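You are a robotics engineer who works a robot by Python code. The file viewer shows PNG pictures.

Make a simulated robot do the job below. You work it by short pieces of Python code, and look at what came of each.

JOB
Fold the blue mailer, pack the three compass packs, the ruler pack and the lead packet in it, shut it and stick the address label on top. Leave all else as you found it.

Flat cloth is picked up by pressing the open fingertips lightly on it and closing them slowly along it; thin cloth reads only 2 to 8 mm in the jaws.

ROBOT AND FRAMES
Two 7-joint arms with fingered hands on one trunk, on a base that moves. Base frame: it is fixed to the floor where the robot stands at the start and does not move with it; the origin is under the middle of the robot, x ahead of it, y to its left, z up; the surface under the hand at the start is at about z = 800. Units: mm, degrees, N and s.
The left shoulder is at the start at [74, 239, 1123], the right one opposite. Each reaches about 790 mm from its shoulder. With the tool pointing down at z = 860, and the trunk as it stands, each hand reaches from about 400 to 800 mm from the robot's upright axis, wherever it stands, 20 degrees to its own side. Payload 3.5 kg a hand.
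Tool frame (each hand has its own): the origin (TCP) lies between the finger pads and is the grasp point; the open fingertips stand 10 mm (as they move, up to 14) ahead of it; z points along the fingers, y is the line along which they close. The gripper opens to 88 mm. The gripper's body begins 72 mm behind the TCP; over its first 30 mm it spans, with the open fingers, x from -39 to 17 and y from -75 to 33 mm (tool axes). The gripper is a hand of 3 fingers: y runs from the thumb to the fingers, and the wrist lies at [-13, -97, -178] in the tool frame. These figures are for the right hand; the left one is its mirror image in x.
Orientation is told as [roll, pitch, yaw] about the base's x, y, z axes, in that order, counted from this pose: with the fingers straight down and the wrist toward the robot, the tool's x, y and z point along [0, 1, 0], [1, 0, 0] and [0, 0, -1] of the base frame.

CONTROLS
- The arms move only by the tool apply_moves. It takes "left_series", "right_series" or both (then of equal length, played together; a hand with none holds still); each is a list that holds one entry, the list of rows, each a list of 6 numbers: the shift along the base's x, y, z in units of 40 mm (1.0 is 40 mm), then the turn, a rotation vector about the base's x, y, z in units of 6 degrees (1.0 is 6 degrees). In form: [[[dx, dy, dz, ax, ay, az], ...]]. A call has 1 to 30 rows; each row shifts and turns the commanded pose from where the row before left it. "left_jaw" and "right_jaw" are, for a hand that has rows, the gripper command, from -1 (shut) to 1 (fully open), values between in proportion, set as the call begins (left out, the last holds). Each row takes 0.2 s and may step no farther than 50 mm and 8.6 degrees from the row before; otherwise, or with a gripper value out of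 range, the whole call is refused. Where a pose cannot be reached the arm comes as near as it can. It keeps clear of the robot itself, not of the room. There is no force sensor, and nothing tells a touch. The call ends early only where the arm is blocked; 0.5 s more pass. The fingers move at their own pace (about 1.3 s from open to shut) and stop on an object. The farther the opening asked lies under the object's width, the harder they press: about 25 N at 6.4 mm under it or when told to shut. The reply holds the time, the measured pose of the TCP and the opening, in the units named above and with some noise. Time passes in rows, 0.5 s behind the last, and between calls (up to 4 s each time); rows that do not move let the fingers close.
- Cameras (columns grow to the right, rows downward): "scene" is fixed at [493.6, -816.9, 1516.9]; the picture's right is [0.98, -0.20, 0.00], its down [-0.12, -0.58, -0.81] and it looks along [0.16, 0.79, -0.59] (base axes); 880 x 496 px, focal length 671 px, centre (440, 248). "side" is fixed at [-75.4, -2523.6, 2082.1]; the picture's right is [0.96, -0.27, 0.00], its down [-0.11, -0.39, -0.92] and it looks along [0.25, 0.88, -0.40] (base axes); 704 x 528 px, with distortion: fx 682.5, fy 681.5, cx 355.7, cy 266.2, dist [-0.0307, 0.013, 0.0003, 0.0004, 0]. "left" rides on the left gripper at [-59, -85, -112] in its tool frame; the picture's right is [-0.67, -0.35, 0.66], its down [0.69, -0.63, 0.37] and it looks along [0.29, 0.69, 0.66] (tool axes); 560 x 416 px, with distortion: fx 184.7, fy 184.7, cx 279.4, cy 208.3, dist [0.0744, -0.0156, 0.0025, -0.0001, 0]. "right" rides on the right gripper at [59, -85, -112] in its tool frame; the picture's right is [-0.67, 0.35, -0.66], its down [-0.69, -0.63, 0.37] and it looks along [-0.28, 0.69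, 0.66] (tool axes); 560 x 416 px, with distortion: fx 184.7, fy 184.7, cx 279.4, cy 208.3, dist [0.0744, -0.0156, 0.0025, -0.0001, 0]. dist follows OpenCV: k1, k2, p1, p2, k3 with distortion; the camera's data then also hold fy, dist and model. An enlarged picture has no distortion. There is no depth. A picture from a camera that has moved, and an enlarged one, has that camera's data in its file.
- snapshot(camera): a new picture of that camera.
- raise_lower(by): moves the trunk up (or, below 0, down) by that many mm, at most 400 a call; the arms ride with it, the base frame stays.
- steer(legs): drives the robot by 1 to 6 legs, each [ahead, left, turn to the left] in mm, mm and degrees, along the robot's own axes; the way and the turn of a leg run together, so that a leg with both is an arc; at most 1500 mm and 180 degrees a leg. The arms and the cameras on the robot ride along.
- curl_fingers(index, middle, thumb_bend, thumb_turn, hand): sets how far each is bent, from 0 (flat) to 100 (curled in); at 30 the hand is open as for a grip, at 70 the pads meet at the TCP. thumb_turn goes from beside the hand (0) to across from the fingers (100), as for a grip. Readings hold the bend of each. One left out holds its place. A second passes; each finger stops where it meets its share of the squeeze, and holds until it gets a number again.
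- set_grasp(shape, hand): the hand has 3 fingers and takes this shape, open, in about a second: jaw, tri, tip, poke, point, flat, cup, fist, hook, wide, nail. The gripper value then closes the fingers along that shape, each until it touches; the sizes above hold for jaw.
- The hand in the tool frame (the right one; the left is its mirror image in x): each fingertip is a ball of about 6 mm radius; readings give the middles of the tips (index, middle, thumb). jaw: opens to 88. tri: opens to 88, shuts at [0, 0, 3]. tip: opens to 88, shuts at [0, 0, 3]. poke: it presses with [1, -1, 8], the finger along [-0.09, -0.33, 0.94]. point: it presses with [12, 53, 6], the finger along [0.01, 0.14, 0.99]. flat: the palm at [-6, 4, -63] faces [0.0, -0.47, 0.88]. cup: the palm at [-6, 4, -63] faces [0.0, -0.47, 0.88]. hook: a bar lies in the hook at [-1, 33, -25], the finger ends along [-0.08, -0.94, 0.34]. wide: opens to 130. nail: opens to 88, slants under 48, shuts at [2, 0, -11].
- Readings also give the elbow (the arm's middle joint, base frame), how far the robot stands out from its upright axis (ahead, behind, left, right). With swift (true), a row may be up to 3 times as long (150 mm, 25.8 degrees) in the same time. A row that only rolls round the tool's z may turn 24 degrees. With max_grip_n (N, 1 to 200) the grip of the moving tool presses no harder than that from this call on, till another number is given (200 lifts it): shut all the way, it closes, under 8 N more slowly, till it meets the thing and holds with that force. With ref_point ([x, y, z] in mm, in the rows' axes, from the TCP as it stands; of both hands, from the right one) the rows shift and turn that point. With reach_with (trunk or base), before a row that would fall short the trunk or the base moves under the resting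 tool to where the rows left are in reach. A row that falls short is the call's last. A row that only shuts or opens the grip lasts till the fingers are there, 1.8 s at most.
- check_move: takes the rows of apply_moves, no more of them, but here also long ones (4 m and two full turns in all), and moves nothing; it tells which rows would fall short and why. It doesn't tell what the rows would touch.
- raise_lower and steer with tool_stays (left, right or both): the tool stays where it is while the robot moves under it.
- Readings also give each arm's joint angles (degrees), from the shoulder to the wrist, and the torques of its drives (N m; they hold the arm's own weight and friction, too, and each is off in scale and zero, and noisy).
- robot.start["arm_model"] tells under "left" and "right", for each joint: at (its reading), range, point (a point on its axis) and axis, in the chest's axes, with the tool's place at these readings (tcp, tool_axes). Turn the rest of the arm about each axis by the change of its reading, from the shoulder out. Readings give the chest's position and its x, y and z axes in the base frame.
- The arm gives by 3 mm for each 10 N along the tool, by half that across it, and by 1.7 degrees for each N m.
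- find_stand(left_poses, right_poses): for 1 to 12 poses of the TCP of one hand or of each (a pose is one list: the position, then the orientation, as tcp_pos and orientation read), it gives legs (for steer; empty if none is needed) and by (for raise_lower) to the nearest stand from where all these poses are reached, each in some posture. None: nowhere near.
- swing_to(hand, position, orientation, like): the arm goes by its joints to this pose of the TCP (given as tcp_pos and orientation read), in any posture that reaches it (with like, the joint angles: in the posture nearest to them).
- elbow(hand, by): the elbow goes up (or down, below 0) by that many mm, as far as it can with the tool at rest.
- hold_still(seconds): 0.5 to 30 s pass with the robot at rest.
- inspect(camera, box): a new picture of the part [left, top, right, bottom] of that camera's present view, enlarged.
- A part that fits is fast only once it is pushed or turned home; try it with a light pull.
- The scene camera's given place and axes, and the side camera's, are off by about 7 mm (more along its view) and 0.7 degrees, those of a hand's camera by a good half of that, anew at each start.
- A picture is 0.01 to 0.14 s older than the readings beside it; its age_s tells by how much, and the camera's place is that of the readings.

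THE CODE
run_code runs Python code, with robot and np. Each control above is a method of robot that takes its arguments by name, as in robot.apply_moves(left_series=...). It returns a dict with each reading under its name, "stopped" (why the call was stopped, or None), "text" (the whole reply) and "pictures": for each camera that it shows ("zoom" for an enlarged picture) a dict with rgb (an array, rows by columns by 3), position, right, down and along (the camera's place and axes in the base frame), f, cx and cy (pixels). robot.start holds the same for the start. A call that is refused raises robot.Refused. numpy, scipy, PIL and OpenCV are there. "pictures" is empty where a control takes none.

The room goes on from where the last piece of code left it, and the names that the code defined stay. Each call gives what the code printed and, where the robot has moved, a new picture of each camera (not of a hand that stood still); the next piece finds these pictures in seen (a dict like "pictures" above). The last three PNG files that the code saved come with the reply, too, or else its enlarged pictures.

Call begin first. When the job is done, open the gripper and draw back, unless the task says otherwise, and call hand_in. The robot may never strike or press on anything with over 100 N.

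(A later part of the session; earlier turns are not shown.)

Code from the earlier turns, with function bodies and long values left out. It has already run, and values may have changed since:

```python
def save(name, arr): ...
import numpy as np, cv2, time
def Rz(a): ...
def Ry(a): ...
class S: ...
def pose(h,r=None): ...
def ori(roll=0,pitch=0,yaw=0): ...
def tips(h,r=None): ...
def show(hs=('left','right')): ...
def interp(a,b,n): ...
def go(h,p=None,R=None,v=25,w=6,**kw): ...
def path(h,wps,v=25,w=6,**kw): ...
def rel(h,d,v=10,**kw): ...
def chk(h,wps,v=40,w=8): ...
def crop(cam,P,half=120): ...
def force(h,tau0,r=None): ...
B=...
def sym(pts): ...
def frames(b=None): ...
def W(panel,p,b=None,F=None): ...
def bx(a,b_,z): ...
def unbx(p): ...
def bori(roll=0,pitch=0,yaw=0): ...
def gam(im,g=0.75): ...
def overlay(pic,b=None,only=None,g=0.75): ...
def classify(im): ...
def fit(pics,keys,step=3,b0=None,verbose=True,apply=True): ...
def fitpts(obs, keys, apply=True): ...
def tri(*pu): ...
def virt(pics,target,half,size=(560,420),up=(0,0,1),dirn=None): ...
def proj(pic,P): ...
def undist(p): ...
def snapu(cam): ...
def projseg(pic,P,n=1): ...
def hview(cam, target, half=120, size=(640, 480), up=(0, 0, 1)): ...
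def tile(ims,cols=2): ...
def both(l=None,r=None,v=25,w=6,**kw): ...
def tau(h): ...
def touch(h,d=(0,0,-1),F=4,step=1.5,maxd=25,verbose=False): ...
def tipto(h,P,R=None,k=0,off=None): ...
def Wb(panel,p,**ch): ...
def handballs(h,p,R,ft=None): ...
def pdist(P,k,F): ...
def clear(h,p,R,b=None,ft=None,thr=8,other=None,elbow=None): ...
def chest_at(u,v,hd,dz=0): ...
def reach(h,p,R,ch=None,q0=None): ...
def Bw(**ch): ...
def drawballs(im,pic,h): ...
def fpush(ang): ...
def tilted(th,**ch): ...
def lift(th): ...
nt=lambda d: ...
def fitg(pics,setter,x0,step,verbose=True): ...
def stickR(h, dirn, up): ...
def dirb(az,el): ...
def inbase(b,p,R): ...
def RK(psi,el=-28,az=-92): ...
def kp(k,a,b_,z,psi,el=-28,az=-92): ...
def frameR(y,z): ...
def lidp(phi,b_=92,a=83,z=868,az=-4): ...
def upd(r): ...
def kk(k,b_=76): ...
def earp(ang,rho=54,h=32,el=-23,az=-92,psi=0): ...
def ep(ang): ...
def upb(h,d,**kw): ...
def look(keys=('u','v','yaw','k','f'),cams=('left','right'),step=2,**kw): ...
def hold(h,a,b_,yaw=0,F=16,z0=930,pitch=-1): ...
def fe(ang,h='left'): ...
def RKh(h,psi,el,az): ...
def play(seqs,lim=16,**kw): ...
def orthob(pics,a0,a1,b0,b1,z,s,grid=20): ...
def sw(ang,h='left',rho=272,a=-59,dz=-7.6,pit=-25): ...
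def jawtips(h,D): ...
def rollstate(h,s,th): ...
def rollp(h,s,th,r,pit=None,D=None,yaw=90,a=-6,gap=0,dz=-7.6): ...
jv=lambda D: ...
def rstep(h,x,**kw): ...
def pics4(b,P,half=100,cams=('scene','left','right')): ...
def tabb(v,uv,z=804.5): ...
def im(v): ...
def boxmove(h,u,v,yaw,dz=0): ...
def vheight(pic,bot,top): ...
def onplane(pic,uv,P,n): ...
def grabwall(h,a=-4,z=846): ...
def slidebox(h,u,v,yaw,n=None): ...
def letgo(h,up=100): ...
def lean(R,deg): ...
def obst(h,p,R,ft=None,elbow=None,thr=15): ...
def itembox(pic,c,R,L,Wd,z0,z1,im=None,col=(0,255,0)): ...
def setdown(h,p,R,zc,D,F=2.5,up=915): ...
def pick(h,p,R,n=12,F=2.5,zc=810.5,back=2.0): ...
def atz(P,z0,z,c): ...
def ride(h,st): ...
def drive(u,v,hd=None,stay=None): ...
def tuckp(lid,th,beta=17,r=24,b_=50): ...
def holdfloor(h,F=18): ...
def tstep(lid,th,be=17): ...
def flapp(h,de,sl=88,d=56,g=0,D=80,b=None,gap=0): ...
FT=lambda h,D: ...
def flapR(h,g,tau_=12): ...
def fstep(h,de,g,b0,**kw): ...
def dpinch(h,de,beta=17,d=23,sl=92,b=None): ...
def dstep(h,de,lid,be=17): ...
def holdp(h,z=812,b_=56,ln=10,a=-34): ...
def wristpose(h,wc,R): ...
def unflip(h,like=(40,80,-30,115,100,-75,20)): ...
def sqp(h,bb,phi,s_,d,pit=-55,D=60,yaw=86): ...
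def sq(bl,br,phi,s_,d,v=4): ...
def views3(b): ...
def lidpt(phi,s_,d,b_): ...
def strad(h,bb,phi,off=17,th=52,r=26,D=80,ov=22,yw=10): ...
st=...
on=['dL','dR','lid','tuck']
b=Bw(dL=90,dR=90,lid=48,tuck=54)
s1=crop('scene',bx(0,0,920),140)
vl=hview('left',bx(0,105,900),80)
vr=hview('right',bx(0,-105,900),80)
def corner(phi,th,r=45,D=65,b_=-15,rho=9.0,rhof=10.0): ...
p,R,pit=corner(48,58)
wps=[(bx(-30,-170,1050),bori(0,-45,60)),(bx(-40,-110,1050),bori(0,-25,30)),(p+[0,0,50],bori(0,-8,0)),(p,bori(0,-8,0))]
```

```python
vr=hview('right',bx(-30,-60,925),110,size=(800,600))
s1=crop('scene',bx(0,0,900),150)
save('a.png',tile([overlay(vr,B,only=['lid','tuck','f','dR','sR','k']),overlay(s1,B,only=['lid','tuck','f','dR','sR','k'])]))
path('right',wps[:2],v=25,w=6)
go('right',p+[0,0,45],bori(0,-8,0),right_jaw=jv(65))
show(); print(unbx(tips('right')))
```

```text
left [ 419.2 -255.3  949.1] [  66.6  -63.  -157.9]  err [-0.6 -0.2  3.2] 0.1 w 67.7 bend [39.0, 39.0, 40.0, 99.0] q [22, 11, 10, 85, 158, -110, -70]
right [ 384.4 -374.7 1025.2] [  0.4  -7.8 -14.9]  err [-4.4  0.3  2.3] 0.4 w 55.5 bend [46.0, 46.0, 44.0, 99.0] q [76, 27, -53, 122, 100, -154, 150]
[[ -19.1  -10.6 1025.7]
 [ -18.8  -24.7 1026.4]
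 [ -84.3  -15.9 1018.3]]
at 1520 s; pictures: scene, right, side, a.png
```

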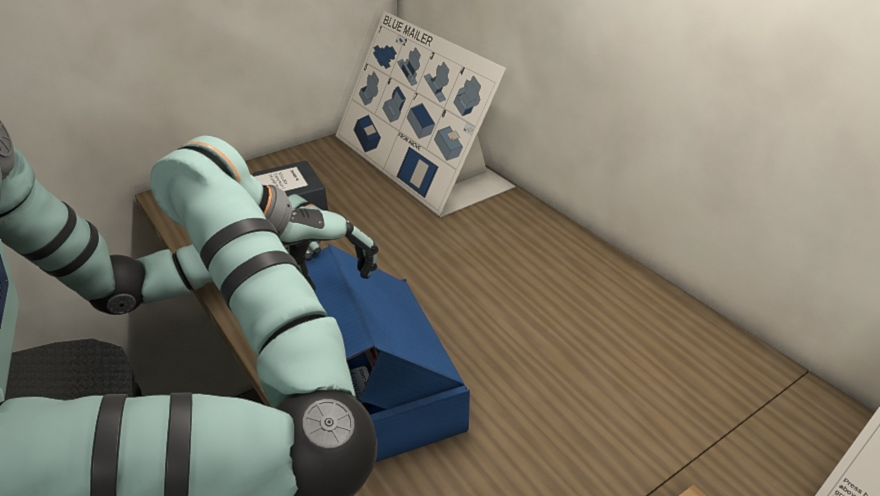

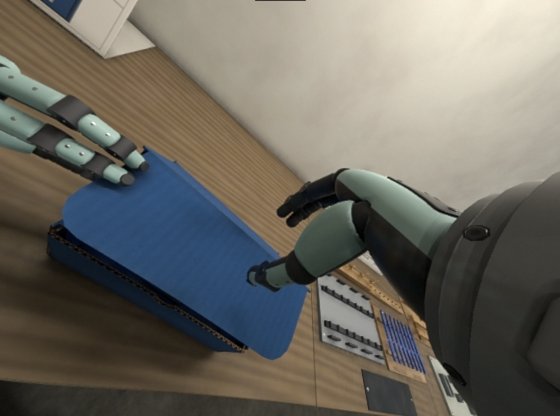

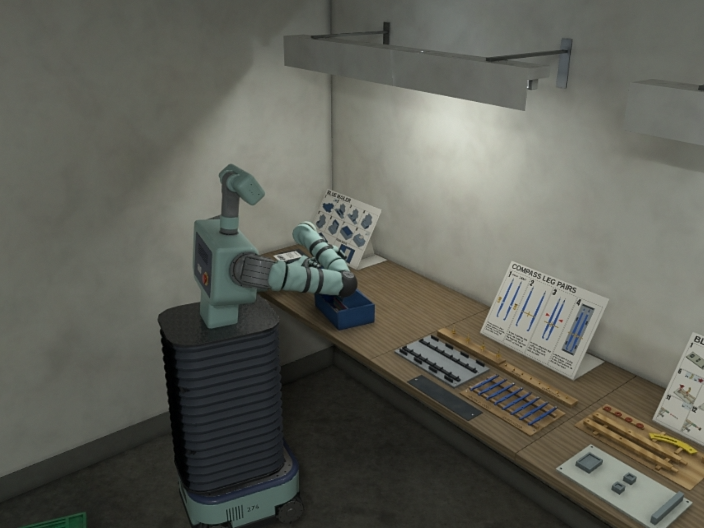

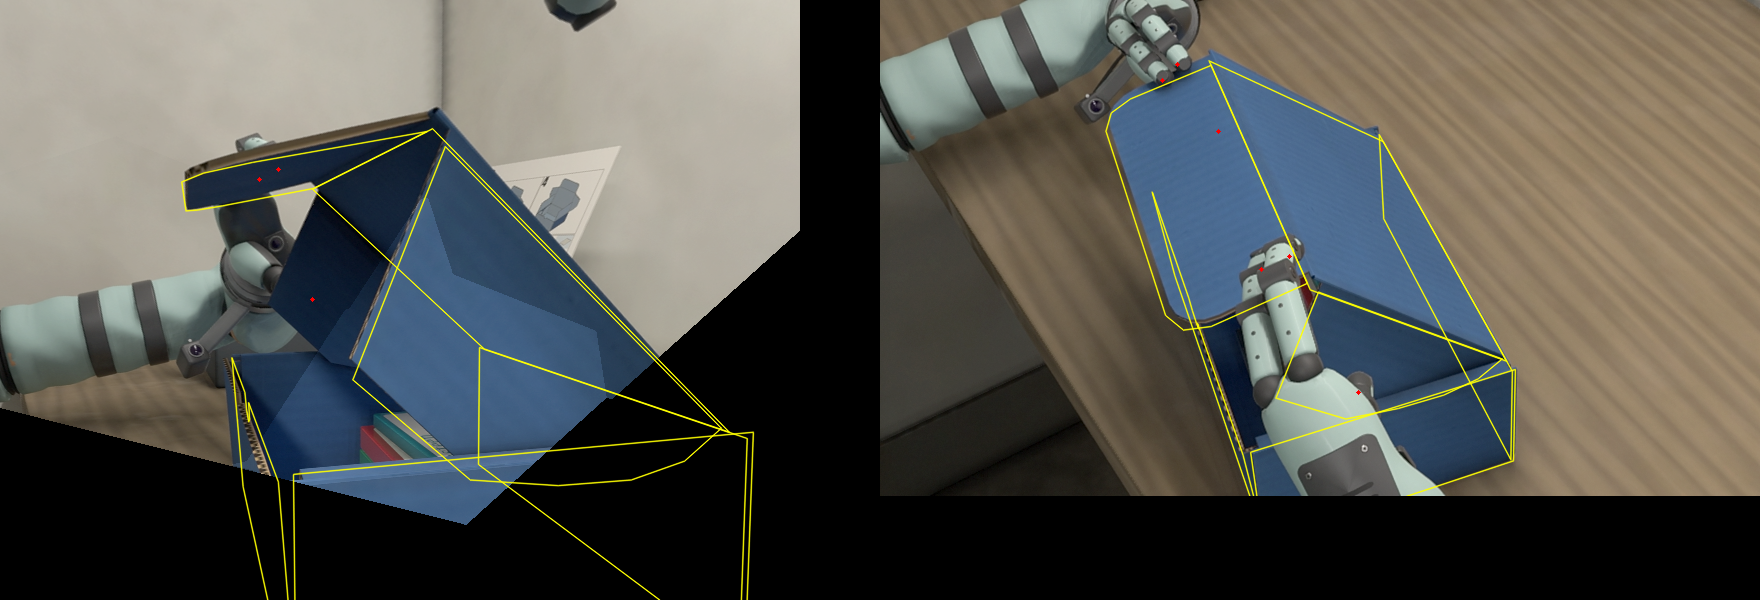

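```python
seq=[(48,58),(48,70),(48,80),(49,90),(50,101),(55,101),(60,101),(66,101)]
wp=[corner(*x)[:2] for x in seq]
wp[0]=(wp[0][0],bori(0,-8,0))
print(chk('right',wp))
def cpose(phi,th,r=45,D=65,b_=-15,pit=None,**kw):
    p,R,pp=corner(phi,th,r,D,b_,**kw)
    if pit is not None:
        T=p+R@np.array([0,-D/2-0.5,2]); R=bori(0,pit,0); p=T-R@np.array([0,-D/2-0.5,2])
    return p,R
p,R=cpose(48,57,pit=-8)
go('right',p+[0,0,15],R)
e=pose('right')[0]-S.cmd['right'][0]; print(e); OR=e.copy()
tr=tau('right')
go('right',p-OR,R,v=4)
show(); print(unbx(tips('right')),force('right',tr))
vl=hview('left',bx(-60,0,930),110,size=(800,600)); vr=hview('right',bx(-60,-20,930),110,size=(800,600))
save('a.png',tile([overlay(vl,B,only=['lid','tuck','f']),overlay(vr,B,only=['lid','tuck','f'])]))
```

```text
every row is in reach
right fingertips at the last pose, as now bent (base frame): [[528.0, -177.0, 937.0], [530.0, -191.0, 938.0], [477.0, -191.0, 899.0]]
[-2.1 -0.3  2.9]
left [ 419.7 -255.3  948.7] [  66.6  -63.  -157.9]  err [-0.1 -0.2  2.8] 0.1 w 66.9 bend [40.0, 39.0, 40.0, 99.0] q [22, 11, 10, 85, 158, -110, -70]
right [ 388.5 -374.7  982.5] [  0.4  -7.7 -14.9]  err [-1.8 -0.3  2.7] 0.5 w 52.7 bend [46.0, 46.0, 47.0, 100.0] q [75, 30, -61, 121, 85, -139, 142]
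[[-15.1  -9.6 982.9]
 [-14.9 -23.7 983.6]
 [-80.3 -14.3 975.9]] [ 2.4  0.6 -1.4]
at 1523 s; pictures: scene, right, side, a.png
```

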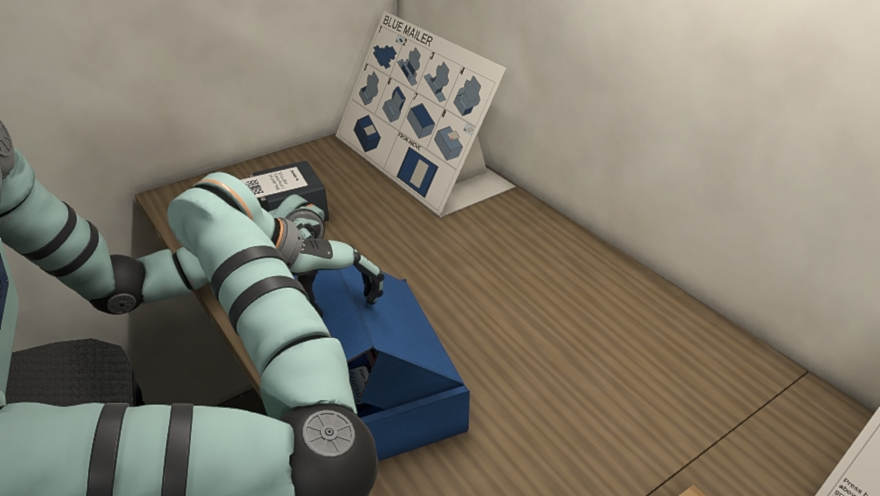

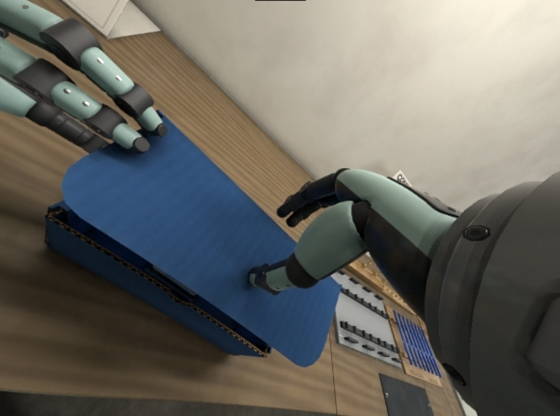

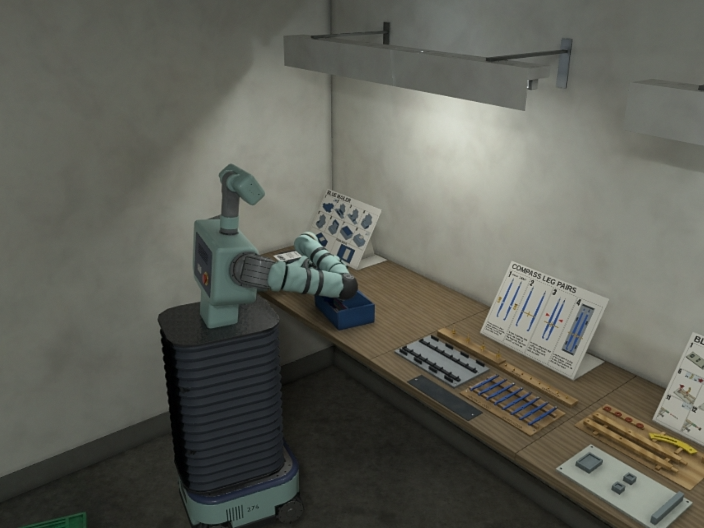

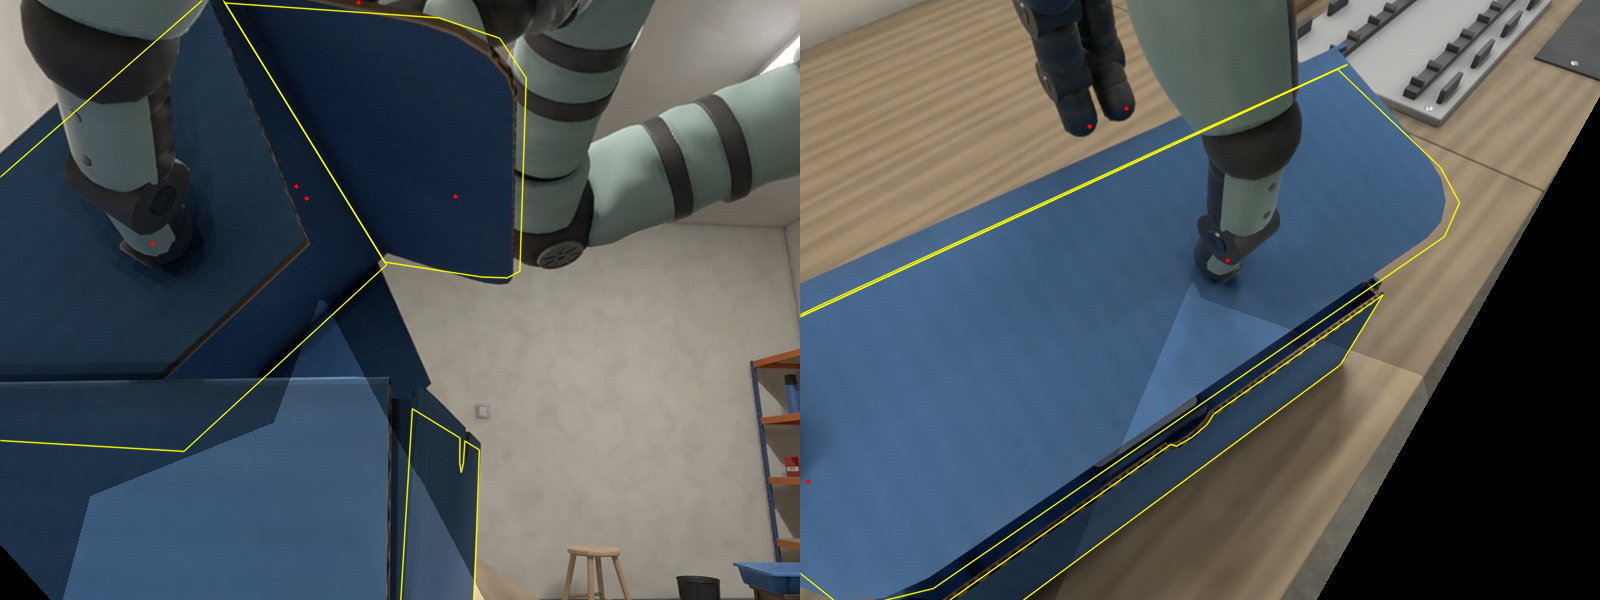

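```python
Rb=Rz(B['yaw'])
rel('left',Rb@np.array([0,3,8]),v=4)
rel('left',Rb@np.array([0,50,12]),v=10)
rel('left',Rb@np.array([10,25,50]),v=20)
def backstop(gap=1.0,z=864,b_=0,ln=12):
    R=Rb@Ry(ln)@ori(0,0,-90)
    best=None
    for dy in np.arange(-6,6,0.1):
        R=Rb@Ry(ln)@ori(0,0,-90+dy); T=np.array(FT('left',100))@R.T@Rb
        e=abs(T[0,0]-T[2,0])
        if best is None or e<best[0]: best=(e,R,T)
    e,R,T=best
    return bx(77.9+6+gap-T[2,0],b_,z-T[2,2]),R
pb,Rbs=backstop(8)
print(unbx(pb),clear('left',pb,Rbs,B,ft=FT('left',100),thr=15,other=pose('right')[:2]),reach('left',pb,Rbs))
wpl=[(bx(40,190,1030),bori(0,-45,-75)),(bx(110,120,1010),Rb@Ry(6)@ori(0,-20,-85)),(pb+Rb@np.array([25,0,90]),Rbs),(pb,Rbs)]
print(chk('left',wpl))
a=S.cmd['left']
for w in wpl:
    for x in interp(a,w,4): print(unbx(x[0]).round(),clear('left',x[0],x[1],B,thr=25,other=pose('right')[:2]))
    a=w
```

```text
near limit left [  24.   12.   19.   84.  164. -121.  -58.]
near limit left [  29.   12.   27.   87.  164. -124.  -46.]
[ 94.9   0.  865.4] {'idx-k': 8, 'idxT-k': 8, 'thb-k': 8, 'thbT-k': 8, 'idx-lid': 9, 'thb-lid': 8, 'thbT-lid': 15} ([82, 4, -4, 11, 86, -100, -44], 3.1, array([ 344. , -185.5, 1103.5]))
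left hand would fall short: row 3, 4 (row 3: the arm is stretched; short by 21.0 mm and 3.0 degrees; another posture of the arm reaches the last pose; with reach_with the robot looks for a place from which the rows are in reach)
left fingertips at the last pose, as now bent (base frame): [[648.0, -187.0, 865.0], [662.0, -184.0, 862.0], [636.0, -107.0, 866.0]]
[ -18.  188. 1019.] {}
[   1.  188. 1023.] {}
[  21.  189. 1026.] {}
[  40.  190. 1030.] {}
[  58.  172. 1025.] {}
[  75.  155. 1020.] {}
[  92.  137. 1015.] {}
[ 110.  120. 1010.] {}
[112.  90. 996.] {}
[115.  60. 983.] {}
[117.  30. 969.] {}
[120.   0. 955.] {}
[114.  -0. 933.] {}
[107.   0. 910.] {}
[101.   0. 888.] {'idx-k': 21, 'idxT-k': 15, 'thb-k': 23, 'thbT-k': 16, 'idx-lid': 21, 'idxT-lid': 15, 'thb-lid': 23, 'thbT-lid': 16}
[ 95.   0. 865.] {'idx-k': 9, 'idxT-k': 9, 'mid-k': 22, 'midT-k': 20, 'thb-k': 9, 'thbT-k': 9, 'idx-lid': 10, 'idxT-lid': 16, 'mid-lid': 23, 'thb-lid': 9, 'thbT-lid': 15}
at 1526 s; pictures: scene, left, side
```

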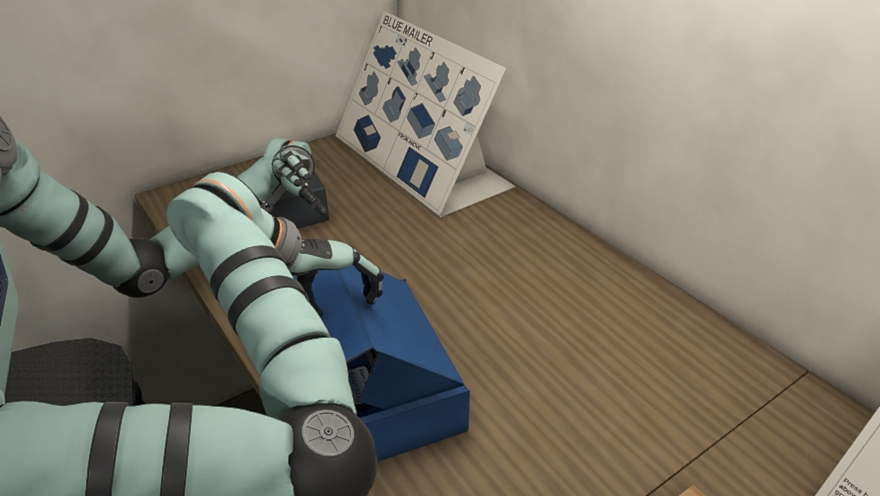

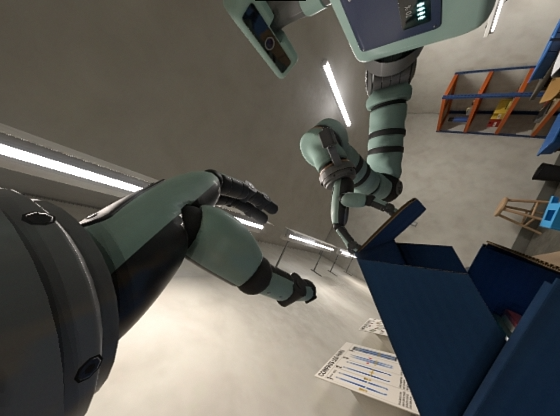

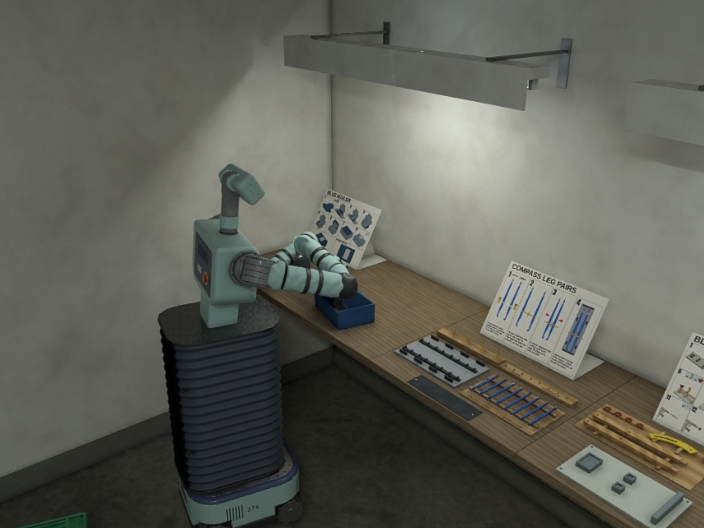

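```python
def backstop(gap=1.0,z=866,b_=0,ln=3,pit=-8):
    best=None
    for dy in np.arange(-8,8,0.1):
        R=Rb@Ry(ln)@ori(0,pit,-90+dy); T=np.array(FT('left',100))@R.T@Rb
        e=abs(T[0,0]-T[2,0])
        if best is None or e<best[0]: best=(e,R,T)
    e,R,T=best
    return bx(77.9+6+gap-T[2,0],b_,z-T[0,2]),R
for ln,pit,b_ in((3,-8,10),(0,-8,10),(3,-15,12),(5,-15,15)):
    pb,Rbs=backstop(8,ln=ln,pit=pit,b_=b_)
    wpl=[(bx(40,190,1030),bori(0,-45,-75)),(bx(90,120,1000),Rb@Ry(2)@ori(0,-25,-85)),(pb+Rb@np.array([8,10,70]),Rbs),(pb,Rbs)]
    print(ln,pit,b_,unbx(pb),clear('left',pb,Rbs,B,ft=FT('left',100),thr=15,other=pose('right')[:2]),reach('left',pb,Rbs))
    print(chk('left',wpl))
```

```text
3 -8 10 [ 94.5  10.  861.9] {'idx-k': 6, 'idxT-k': 8, 'thb-k': 6, 'thbT-k': 8, 'idx-lid': 6, 'idxT-lid': 13, 'thb-lid': 6, 'cam-lid': 15} ([64, 3, 4, 44, 84, -107, -38], 0.0, array([ 320.1, -148.4, 1011.2]))
every row is in reach
left fingertips at the last pose, as now bent (base frame): [[647.0, -177.0, 867.0], [660.0, -174.0, 866.0], [635.0, -98.0, 856.0]]
0 -8 10 [ 94.4  10.  862. ] {'idx-k': 6, 'idxT-k': 8, 'thb-k': 4, 'thbT-k': 8, 'idx-lid': 6, 'idxT-lid': 13, 'thb-lid': 5, 'cam-lid': 8, 'cam-dL': 9} ([61, 2, 5, 50, 81, -107, -38], 0.0, array([ 311.4, -147.3,  997.8]))
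every row is in reach
left fingertips at the last pose, as now bent (base frame): [[647.0, -177.0, 867.0], [660.0, -174.0, 867.0], [635.0, -98.0, 856.0]]
3 -15 12 [ 94.5  12.  855.8] {'idx-k': 6, 'idxT-k': 8, 'thb-k': 3, 'thbT-k': 8, 'idx-lid': 6, 'idxT-lid': 13, 'thb-lid': 3, 'cam-lid': 8, 'cam-dL': 9} ([62, 3, 8, 43, 87, -105, -44], 0.2, array([ 317.4, -142.6, 1003.7]))
every row is in reach
left fingertips at the last pose, as now bent (base frame): [[646.0, -175.0, 865.0], [660.0, -172.0, 865.0], [635.0, -97.0, 845.0]]
5 -15 15 [ 94.6  15.  855.7] {'idx-k': 7, 'idxT-k': 8, 'thb-k': 5, 'thbT-k': 8, 'idx-lid': 7, 'idxT-lid': 13, 'thb-lid': 5, 'cam-lid': 14, 'cam-dL': 15} ([64, 4, 8, 39, 89, -106, -44], 0.3, array([ 324.3, -142. , 1013.9]))
every row is in reach
left fingertips at the last pose, as now bent (base frame): [[646.0, -172.0, 865.0], [659.0, -169.0, 864.0], [634.0, -94.0, 845.0]]
at 1526 s; pictures: scene, side
```

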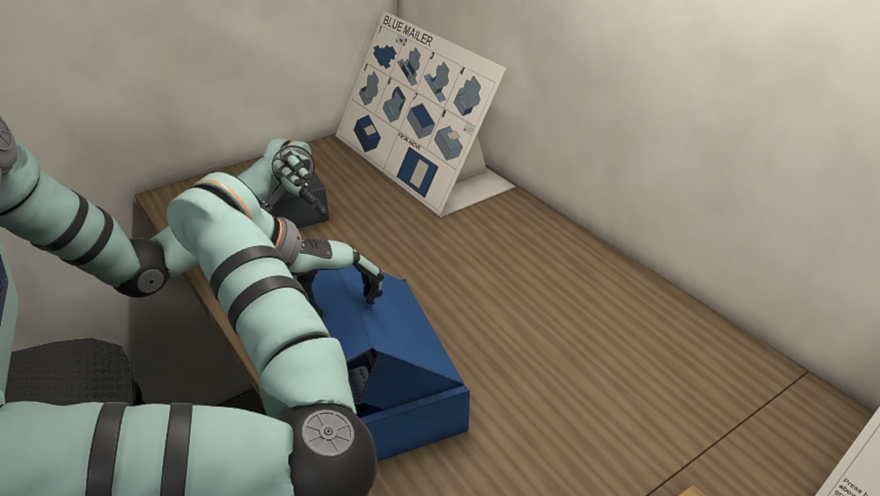

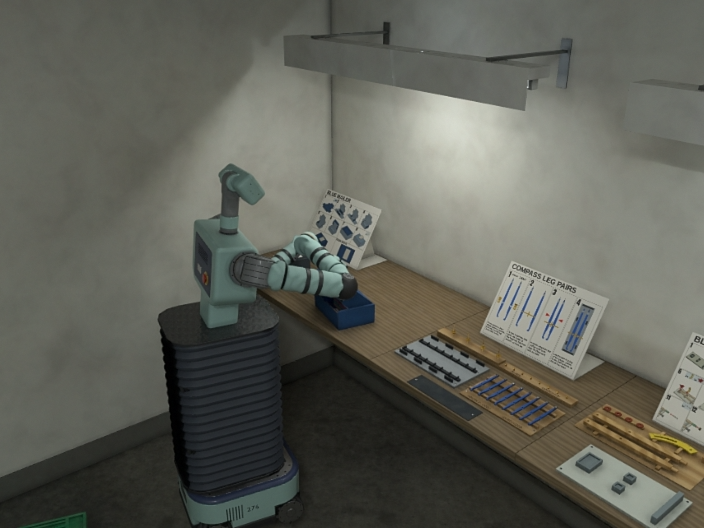

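```python
pb,Rbs=backstop(8,ln=5,pit=-6,b_=10,z=868)
wpl=[(bx(40,190,1030),bori(0,-45,-75)),(bx(90,120,1000),Rb@Ry(2)@ori(0,-25,-85)),(pb+Rb@np.array([8,10,70]),Rbs),(pb+Rb@np.array([3,0,0]),Rbs)]
print(chk('left',wpl))
path('left',wpl[:3],v=25,w=6,left_jaw=1)
go('left',*wpl[3],v=12)
OL=pose('left')[0]-S.cmd['left'][0]; print(OL)
go('left',pb-OL,Rbs,v=5)
show(); print(unbx(tips('left')))
vl=hview('left',bx(80,10,875),70,size=(800,600)); s1=crop('scene',bx(40,0,900),130)
save('a.png',tile([overlay(vl,B,only=['lid','k']),overlay(s1,B,only=['lid','tuck','k'])]))
```

```text
every row is in reach
left fingertips at the last pose, as now bent (base frame): [[650.0, -177.0, 869.0], [663.0, -174.0, 868.0], [638.0, -97.0, 862.0]]
[0.3 0.1 1.8]
left [ 532.  -386.6  866. ] [  -5.1   -5.9 -101.9]  err [0.2 0.4 2.3] 0.2 w 83.3 bend [30.0, 30.0, 33.0, 97.0] q [65, 10, -12, 44, 96, -102, -34]
right [ 389.2 -374.5  981.8] [  0.4  -7.7 -14.9]  err [-1.1 -0.   2. ] 0.5 w 55.5 bend [46.0, 46.0, 44.0, 100.0] q [75, 30, -61, 122, 85, -139, 142]
[[ 91.5 -39.8 869.3]
 [106.7 -38.9 867.2]
 [ 92.   61.  859.9]]
at 1533 s; pictures: scene, right, left, side, a.png
```

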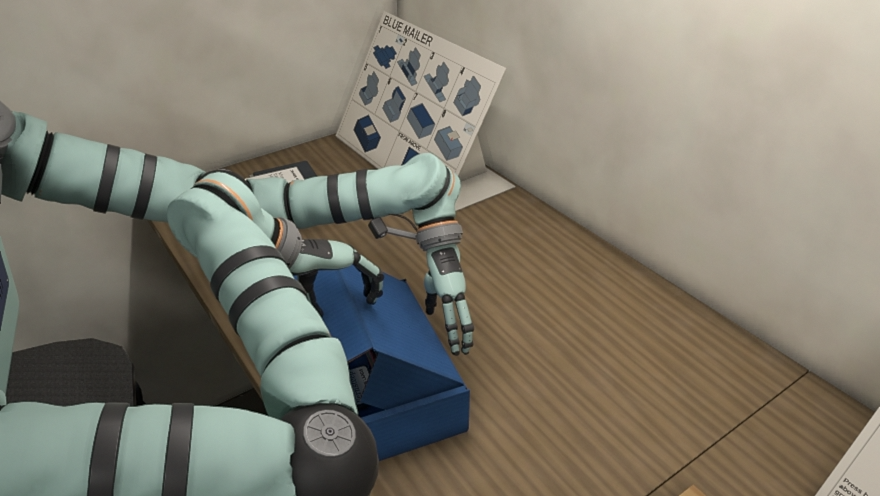

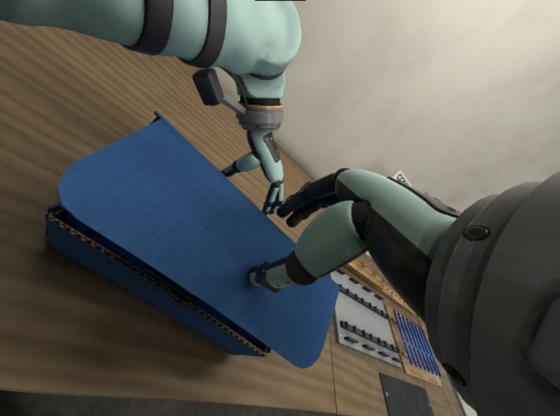

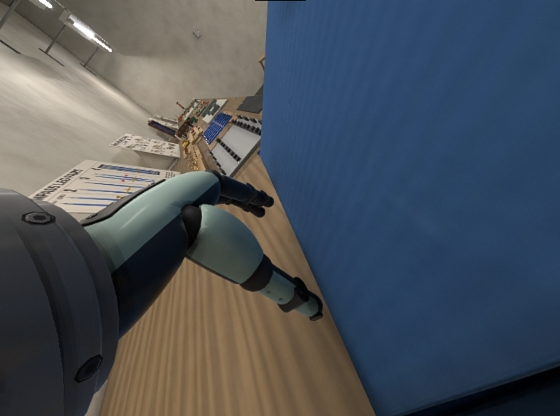

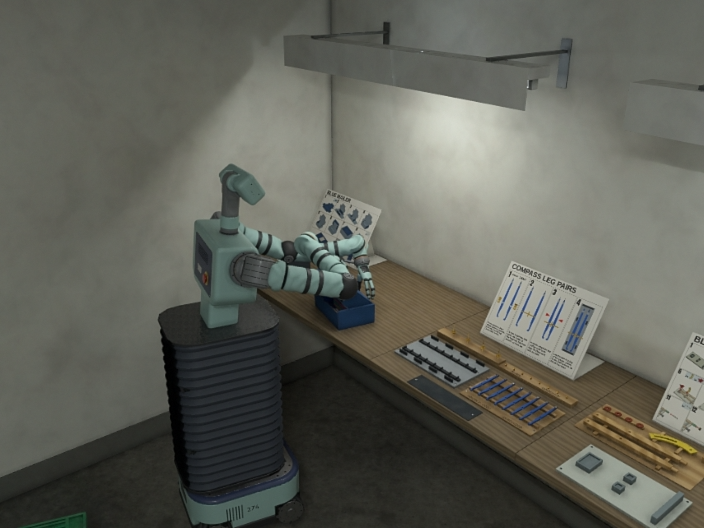

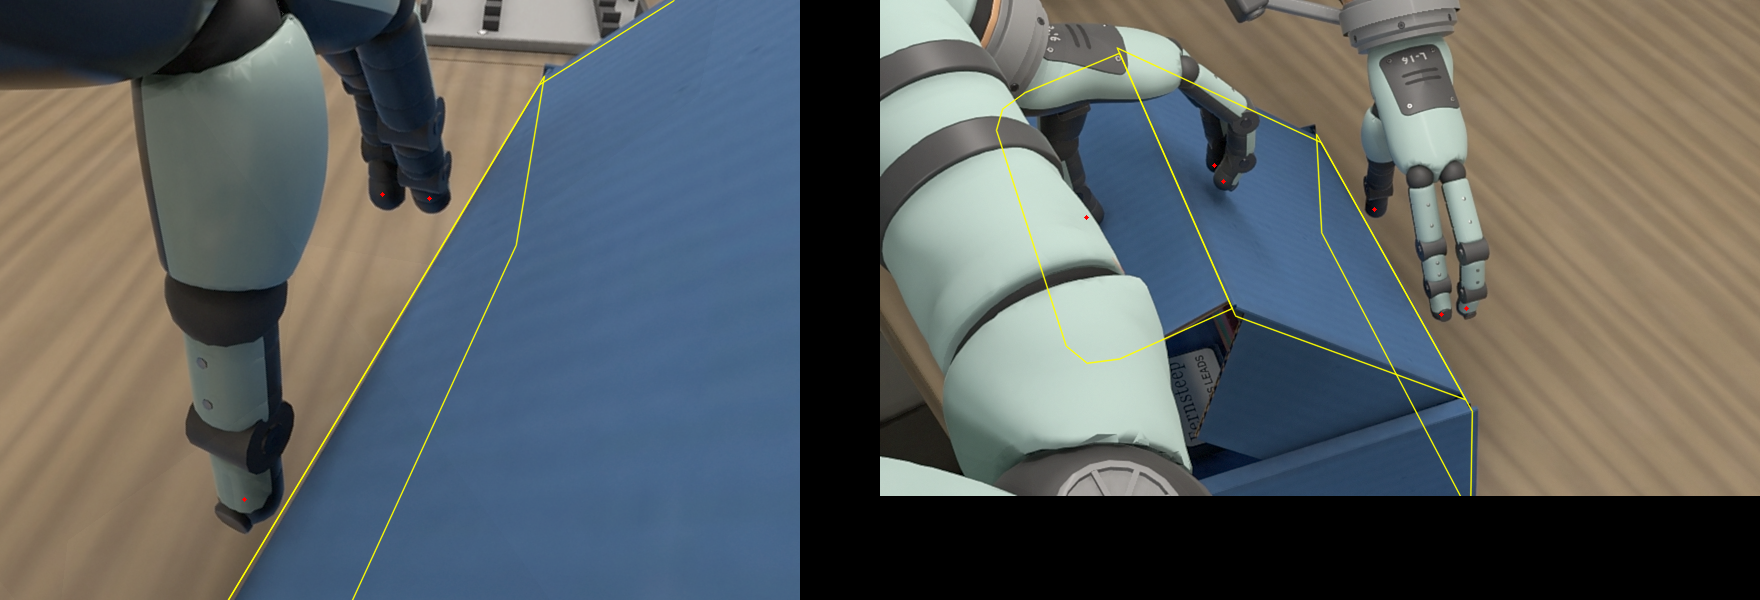

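```python
go('left',S.cmd['left'][0]+Rb@np.array([-4.5,0,0]),None,v=3)
tl=tau('left')
def cs(phi,th,**kw):
    p,R=cpose(phi,th,**kw); go('right',p-OR,R,v=4,w=2)
    print((phi,th),unbx(tips('right'))[[0,2]].round(1).tolist(),'R',force('right',tr)@Rb,'L',force('left',tl)@Rb)
cs(48,66,pit=-10); cs(48,75,pit=-12); cs(48,84)
def cv(b):
    vr=hview('right',bx(-70,30,910),90,size=(800,560)); s1=crop('scene',bx(0,-40,900),110); s2=crop('side',bx(0,0,900),130)
    o=['lid','tuck','f']
    save('a.png',tile([overlay(vr,b,only=o),overlay(s1,b,only=o),overlay(s2,b,only=o)])); return vr,s1,s2
vs=cv(Bw(lid=48,tuck=84))
```

```text
(48, 66) [[-14.0, -10.1, 978.0], [-79.4, -15.2, 967.9]] R [ 2.3  1.9 -1.9] L [-0.5  0.7  0.5]
(48, 75) [[-12.3, -11.0, 971.6], [-77.1, -16.0, 960.2]] R [-0.1  1.7  0.1] L [-0.1  0.4  0.3]
(48, 84) [[-9.0, -11.4, 969.8], [-72.0, -16.6, 954.7]] R [ 0.2  1.1 -0.1] L [0.1 0.4 0.9]
at 1537 s; pictures: scene, right, left, side, a.png
```

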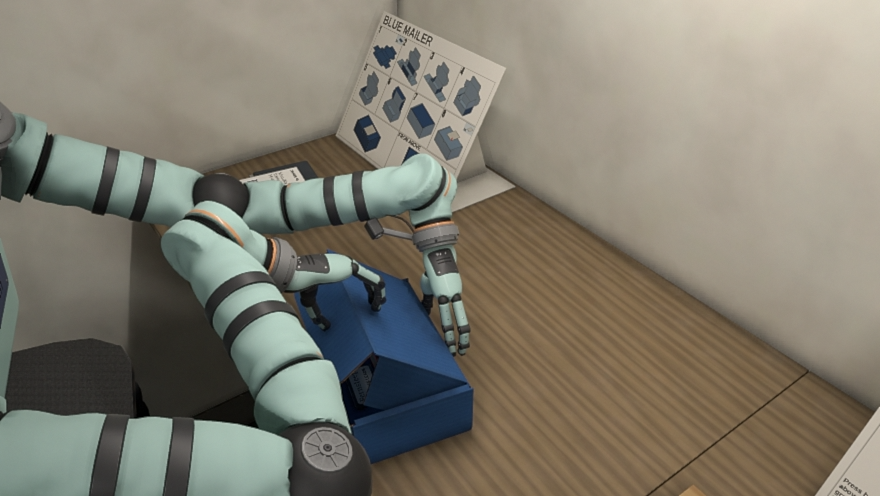

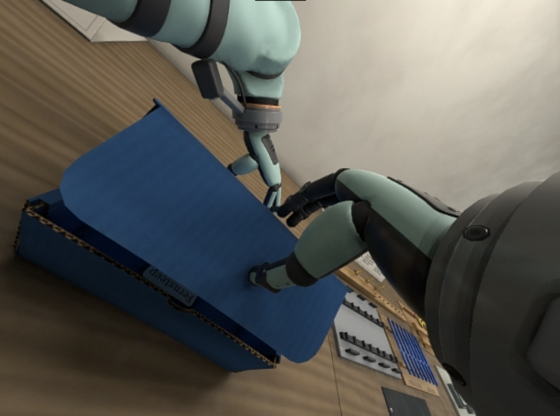

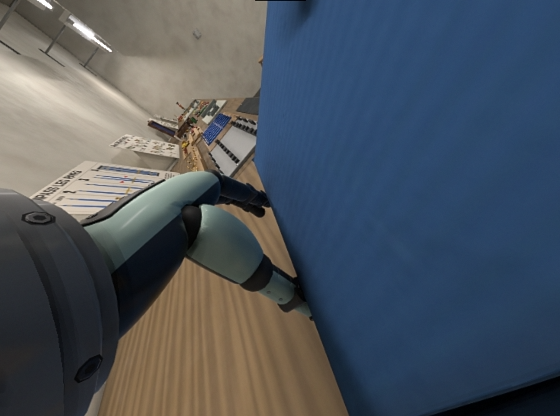

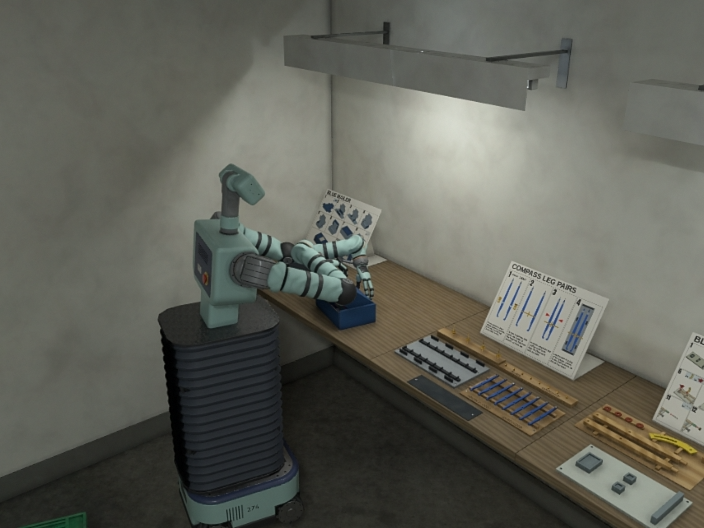

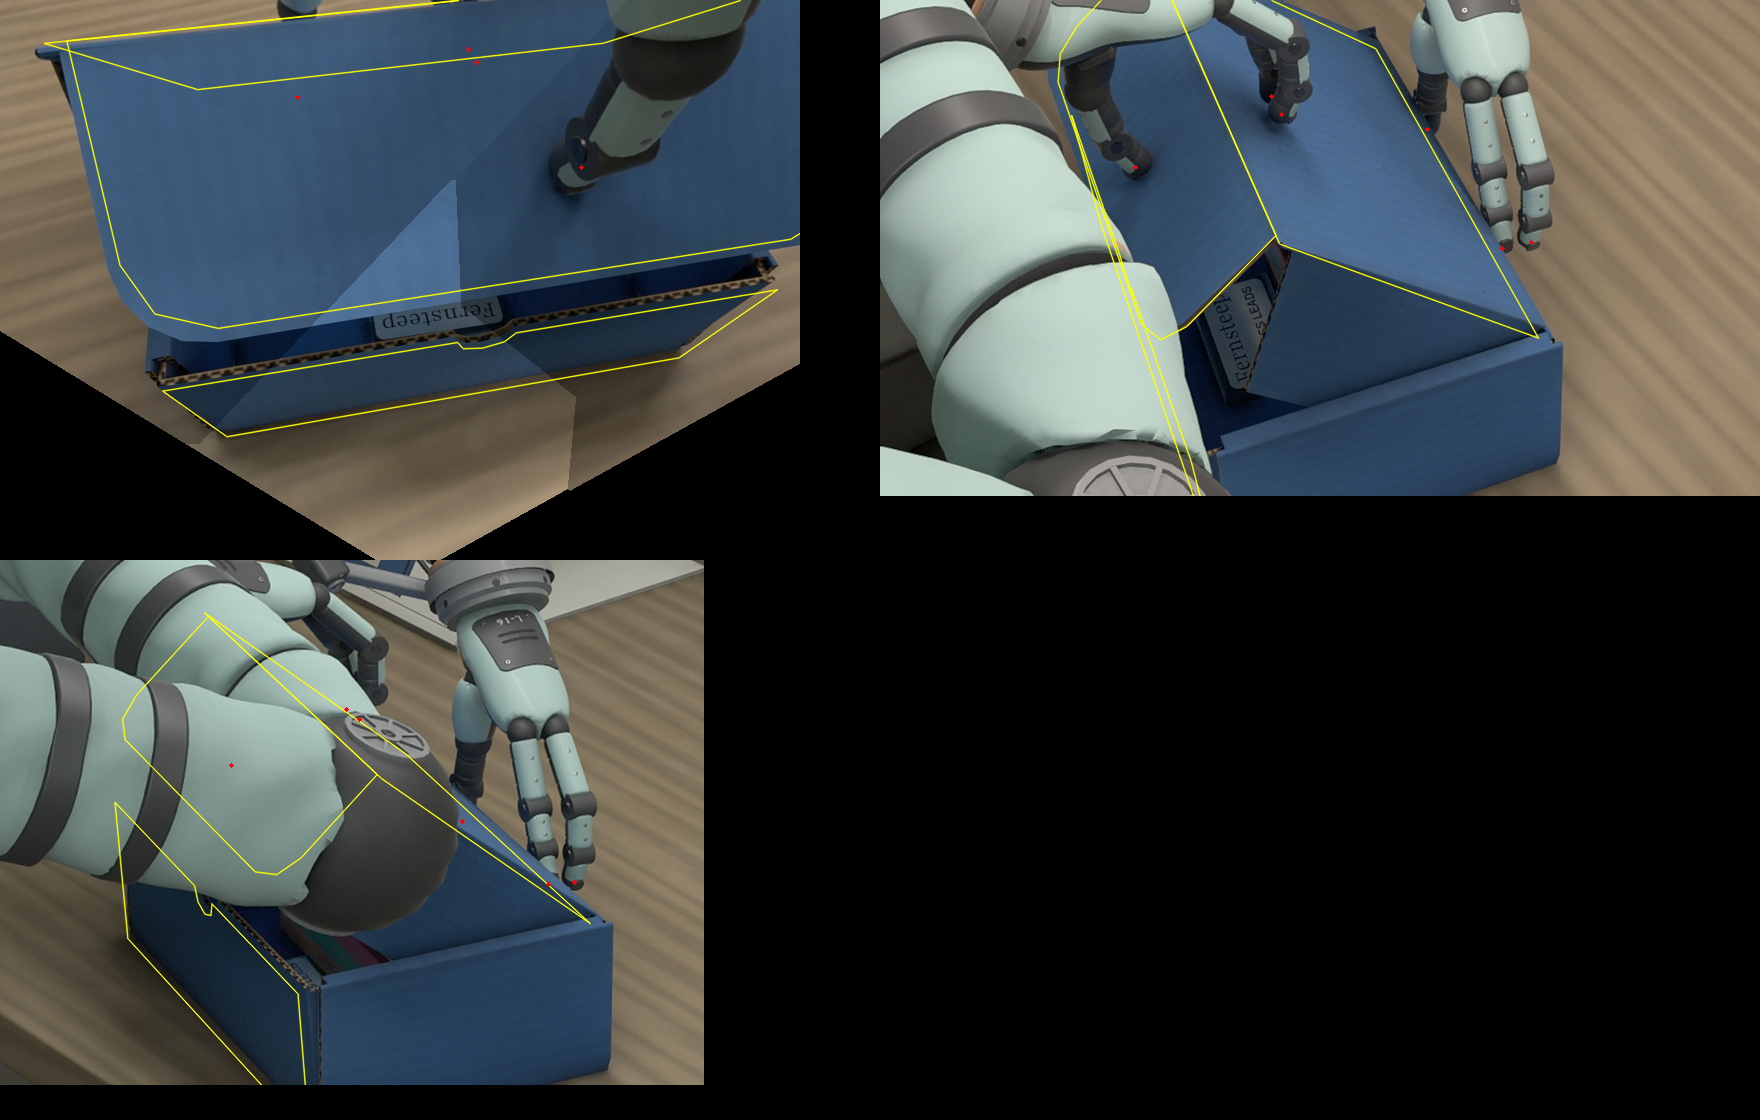

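```python
vr,s1,s2=vs
B.update(lid=49,tuck=80)
obs=[(vr,(160,384),'f',(-154.8,115.2)),(vr,(776,279),'f',(-154.8,-115.2)),(vr,(219,341),'tuck',(375.9,81.6,-1.6)),(vr,(38,52),'lid',(303,107,-1.6)),
(s1,(400,243),'lid',(303,-107)),(s1,(682,345),'sR',(77.5,-197,-1.6)),(s1,(677,462),'base',(77.5,-118)),(s1,(368,390),'dR',(271.5,-176.5))]
b=fitpts(obs,['u','v','yaw','lid','tuck','f'],apply=False)
print(unbx([b['u'],b['v'],0]))
o=['lid','tuck','f','sR','dR']
save('a.png',tile([overlay(vr,b,only=o),overlay(s1,b,only=o)]))
```

```text
fitpts {'u': 442.3, 'v': -371.9, 'yaw': -14.1, 'lid': 50.0, 'tuck': 80.2, 'f': 85.6} [0.9 2.2 0.5 1.4 2.3 1.1 0.6 1.2]
[4.  1.6 0. ]
at 1537 s; pictures: a.png
```

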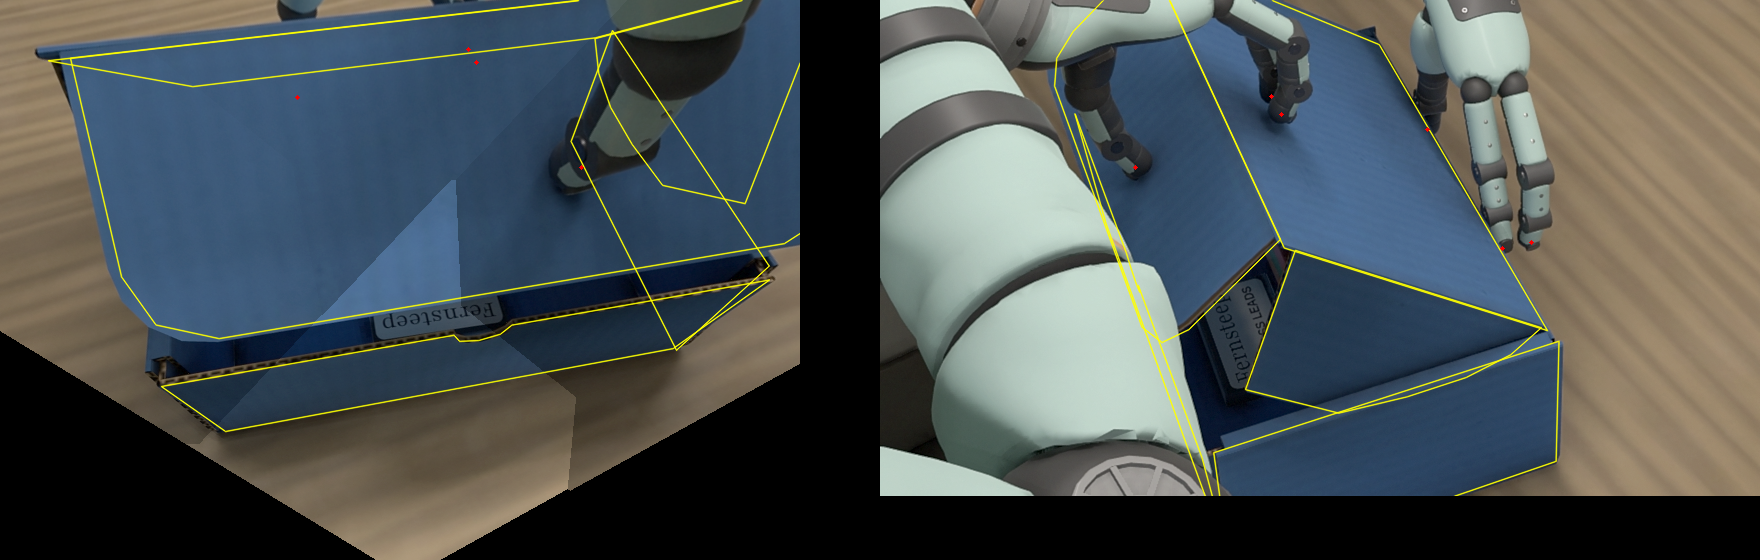

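```python
B.update(b); Rb=Rz(B['yaw'])
kw=dict(r=43,b_=-17)
cs(50,87,**kw); cs(50,94,**kw); cs(50.5,100.5,**kw)
vs=cv(Bw(lid=50.5,tuck=100.5))
```

```text
(50, 87) [[-9.6, -13.5, 963.5], [-73.8, -17.4, 948.9]] R [-0.3  2.6 -0.1] L [0.4 0.7 1.2]
(50, 94) [[-7.9, -12.3, 961.6], [-72.5, -18.3, 944.9]] R [-0.6  2.6 -0.2] L [ 1.  -0.1  0.1]
(50.5, 100.5) [[-4.9, -12.2, 958.7], [-67.6, -17.8, 940.7]] R [-0.3  2.  -0.5] L [ 2.2 -0.6  0.8]
at 1540 s; pictures: scene, right, side, a.png
```

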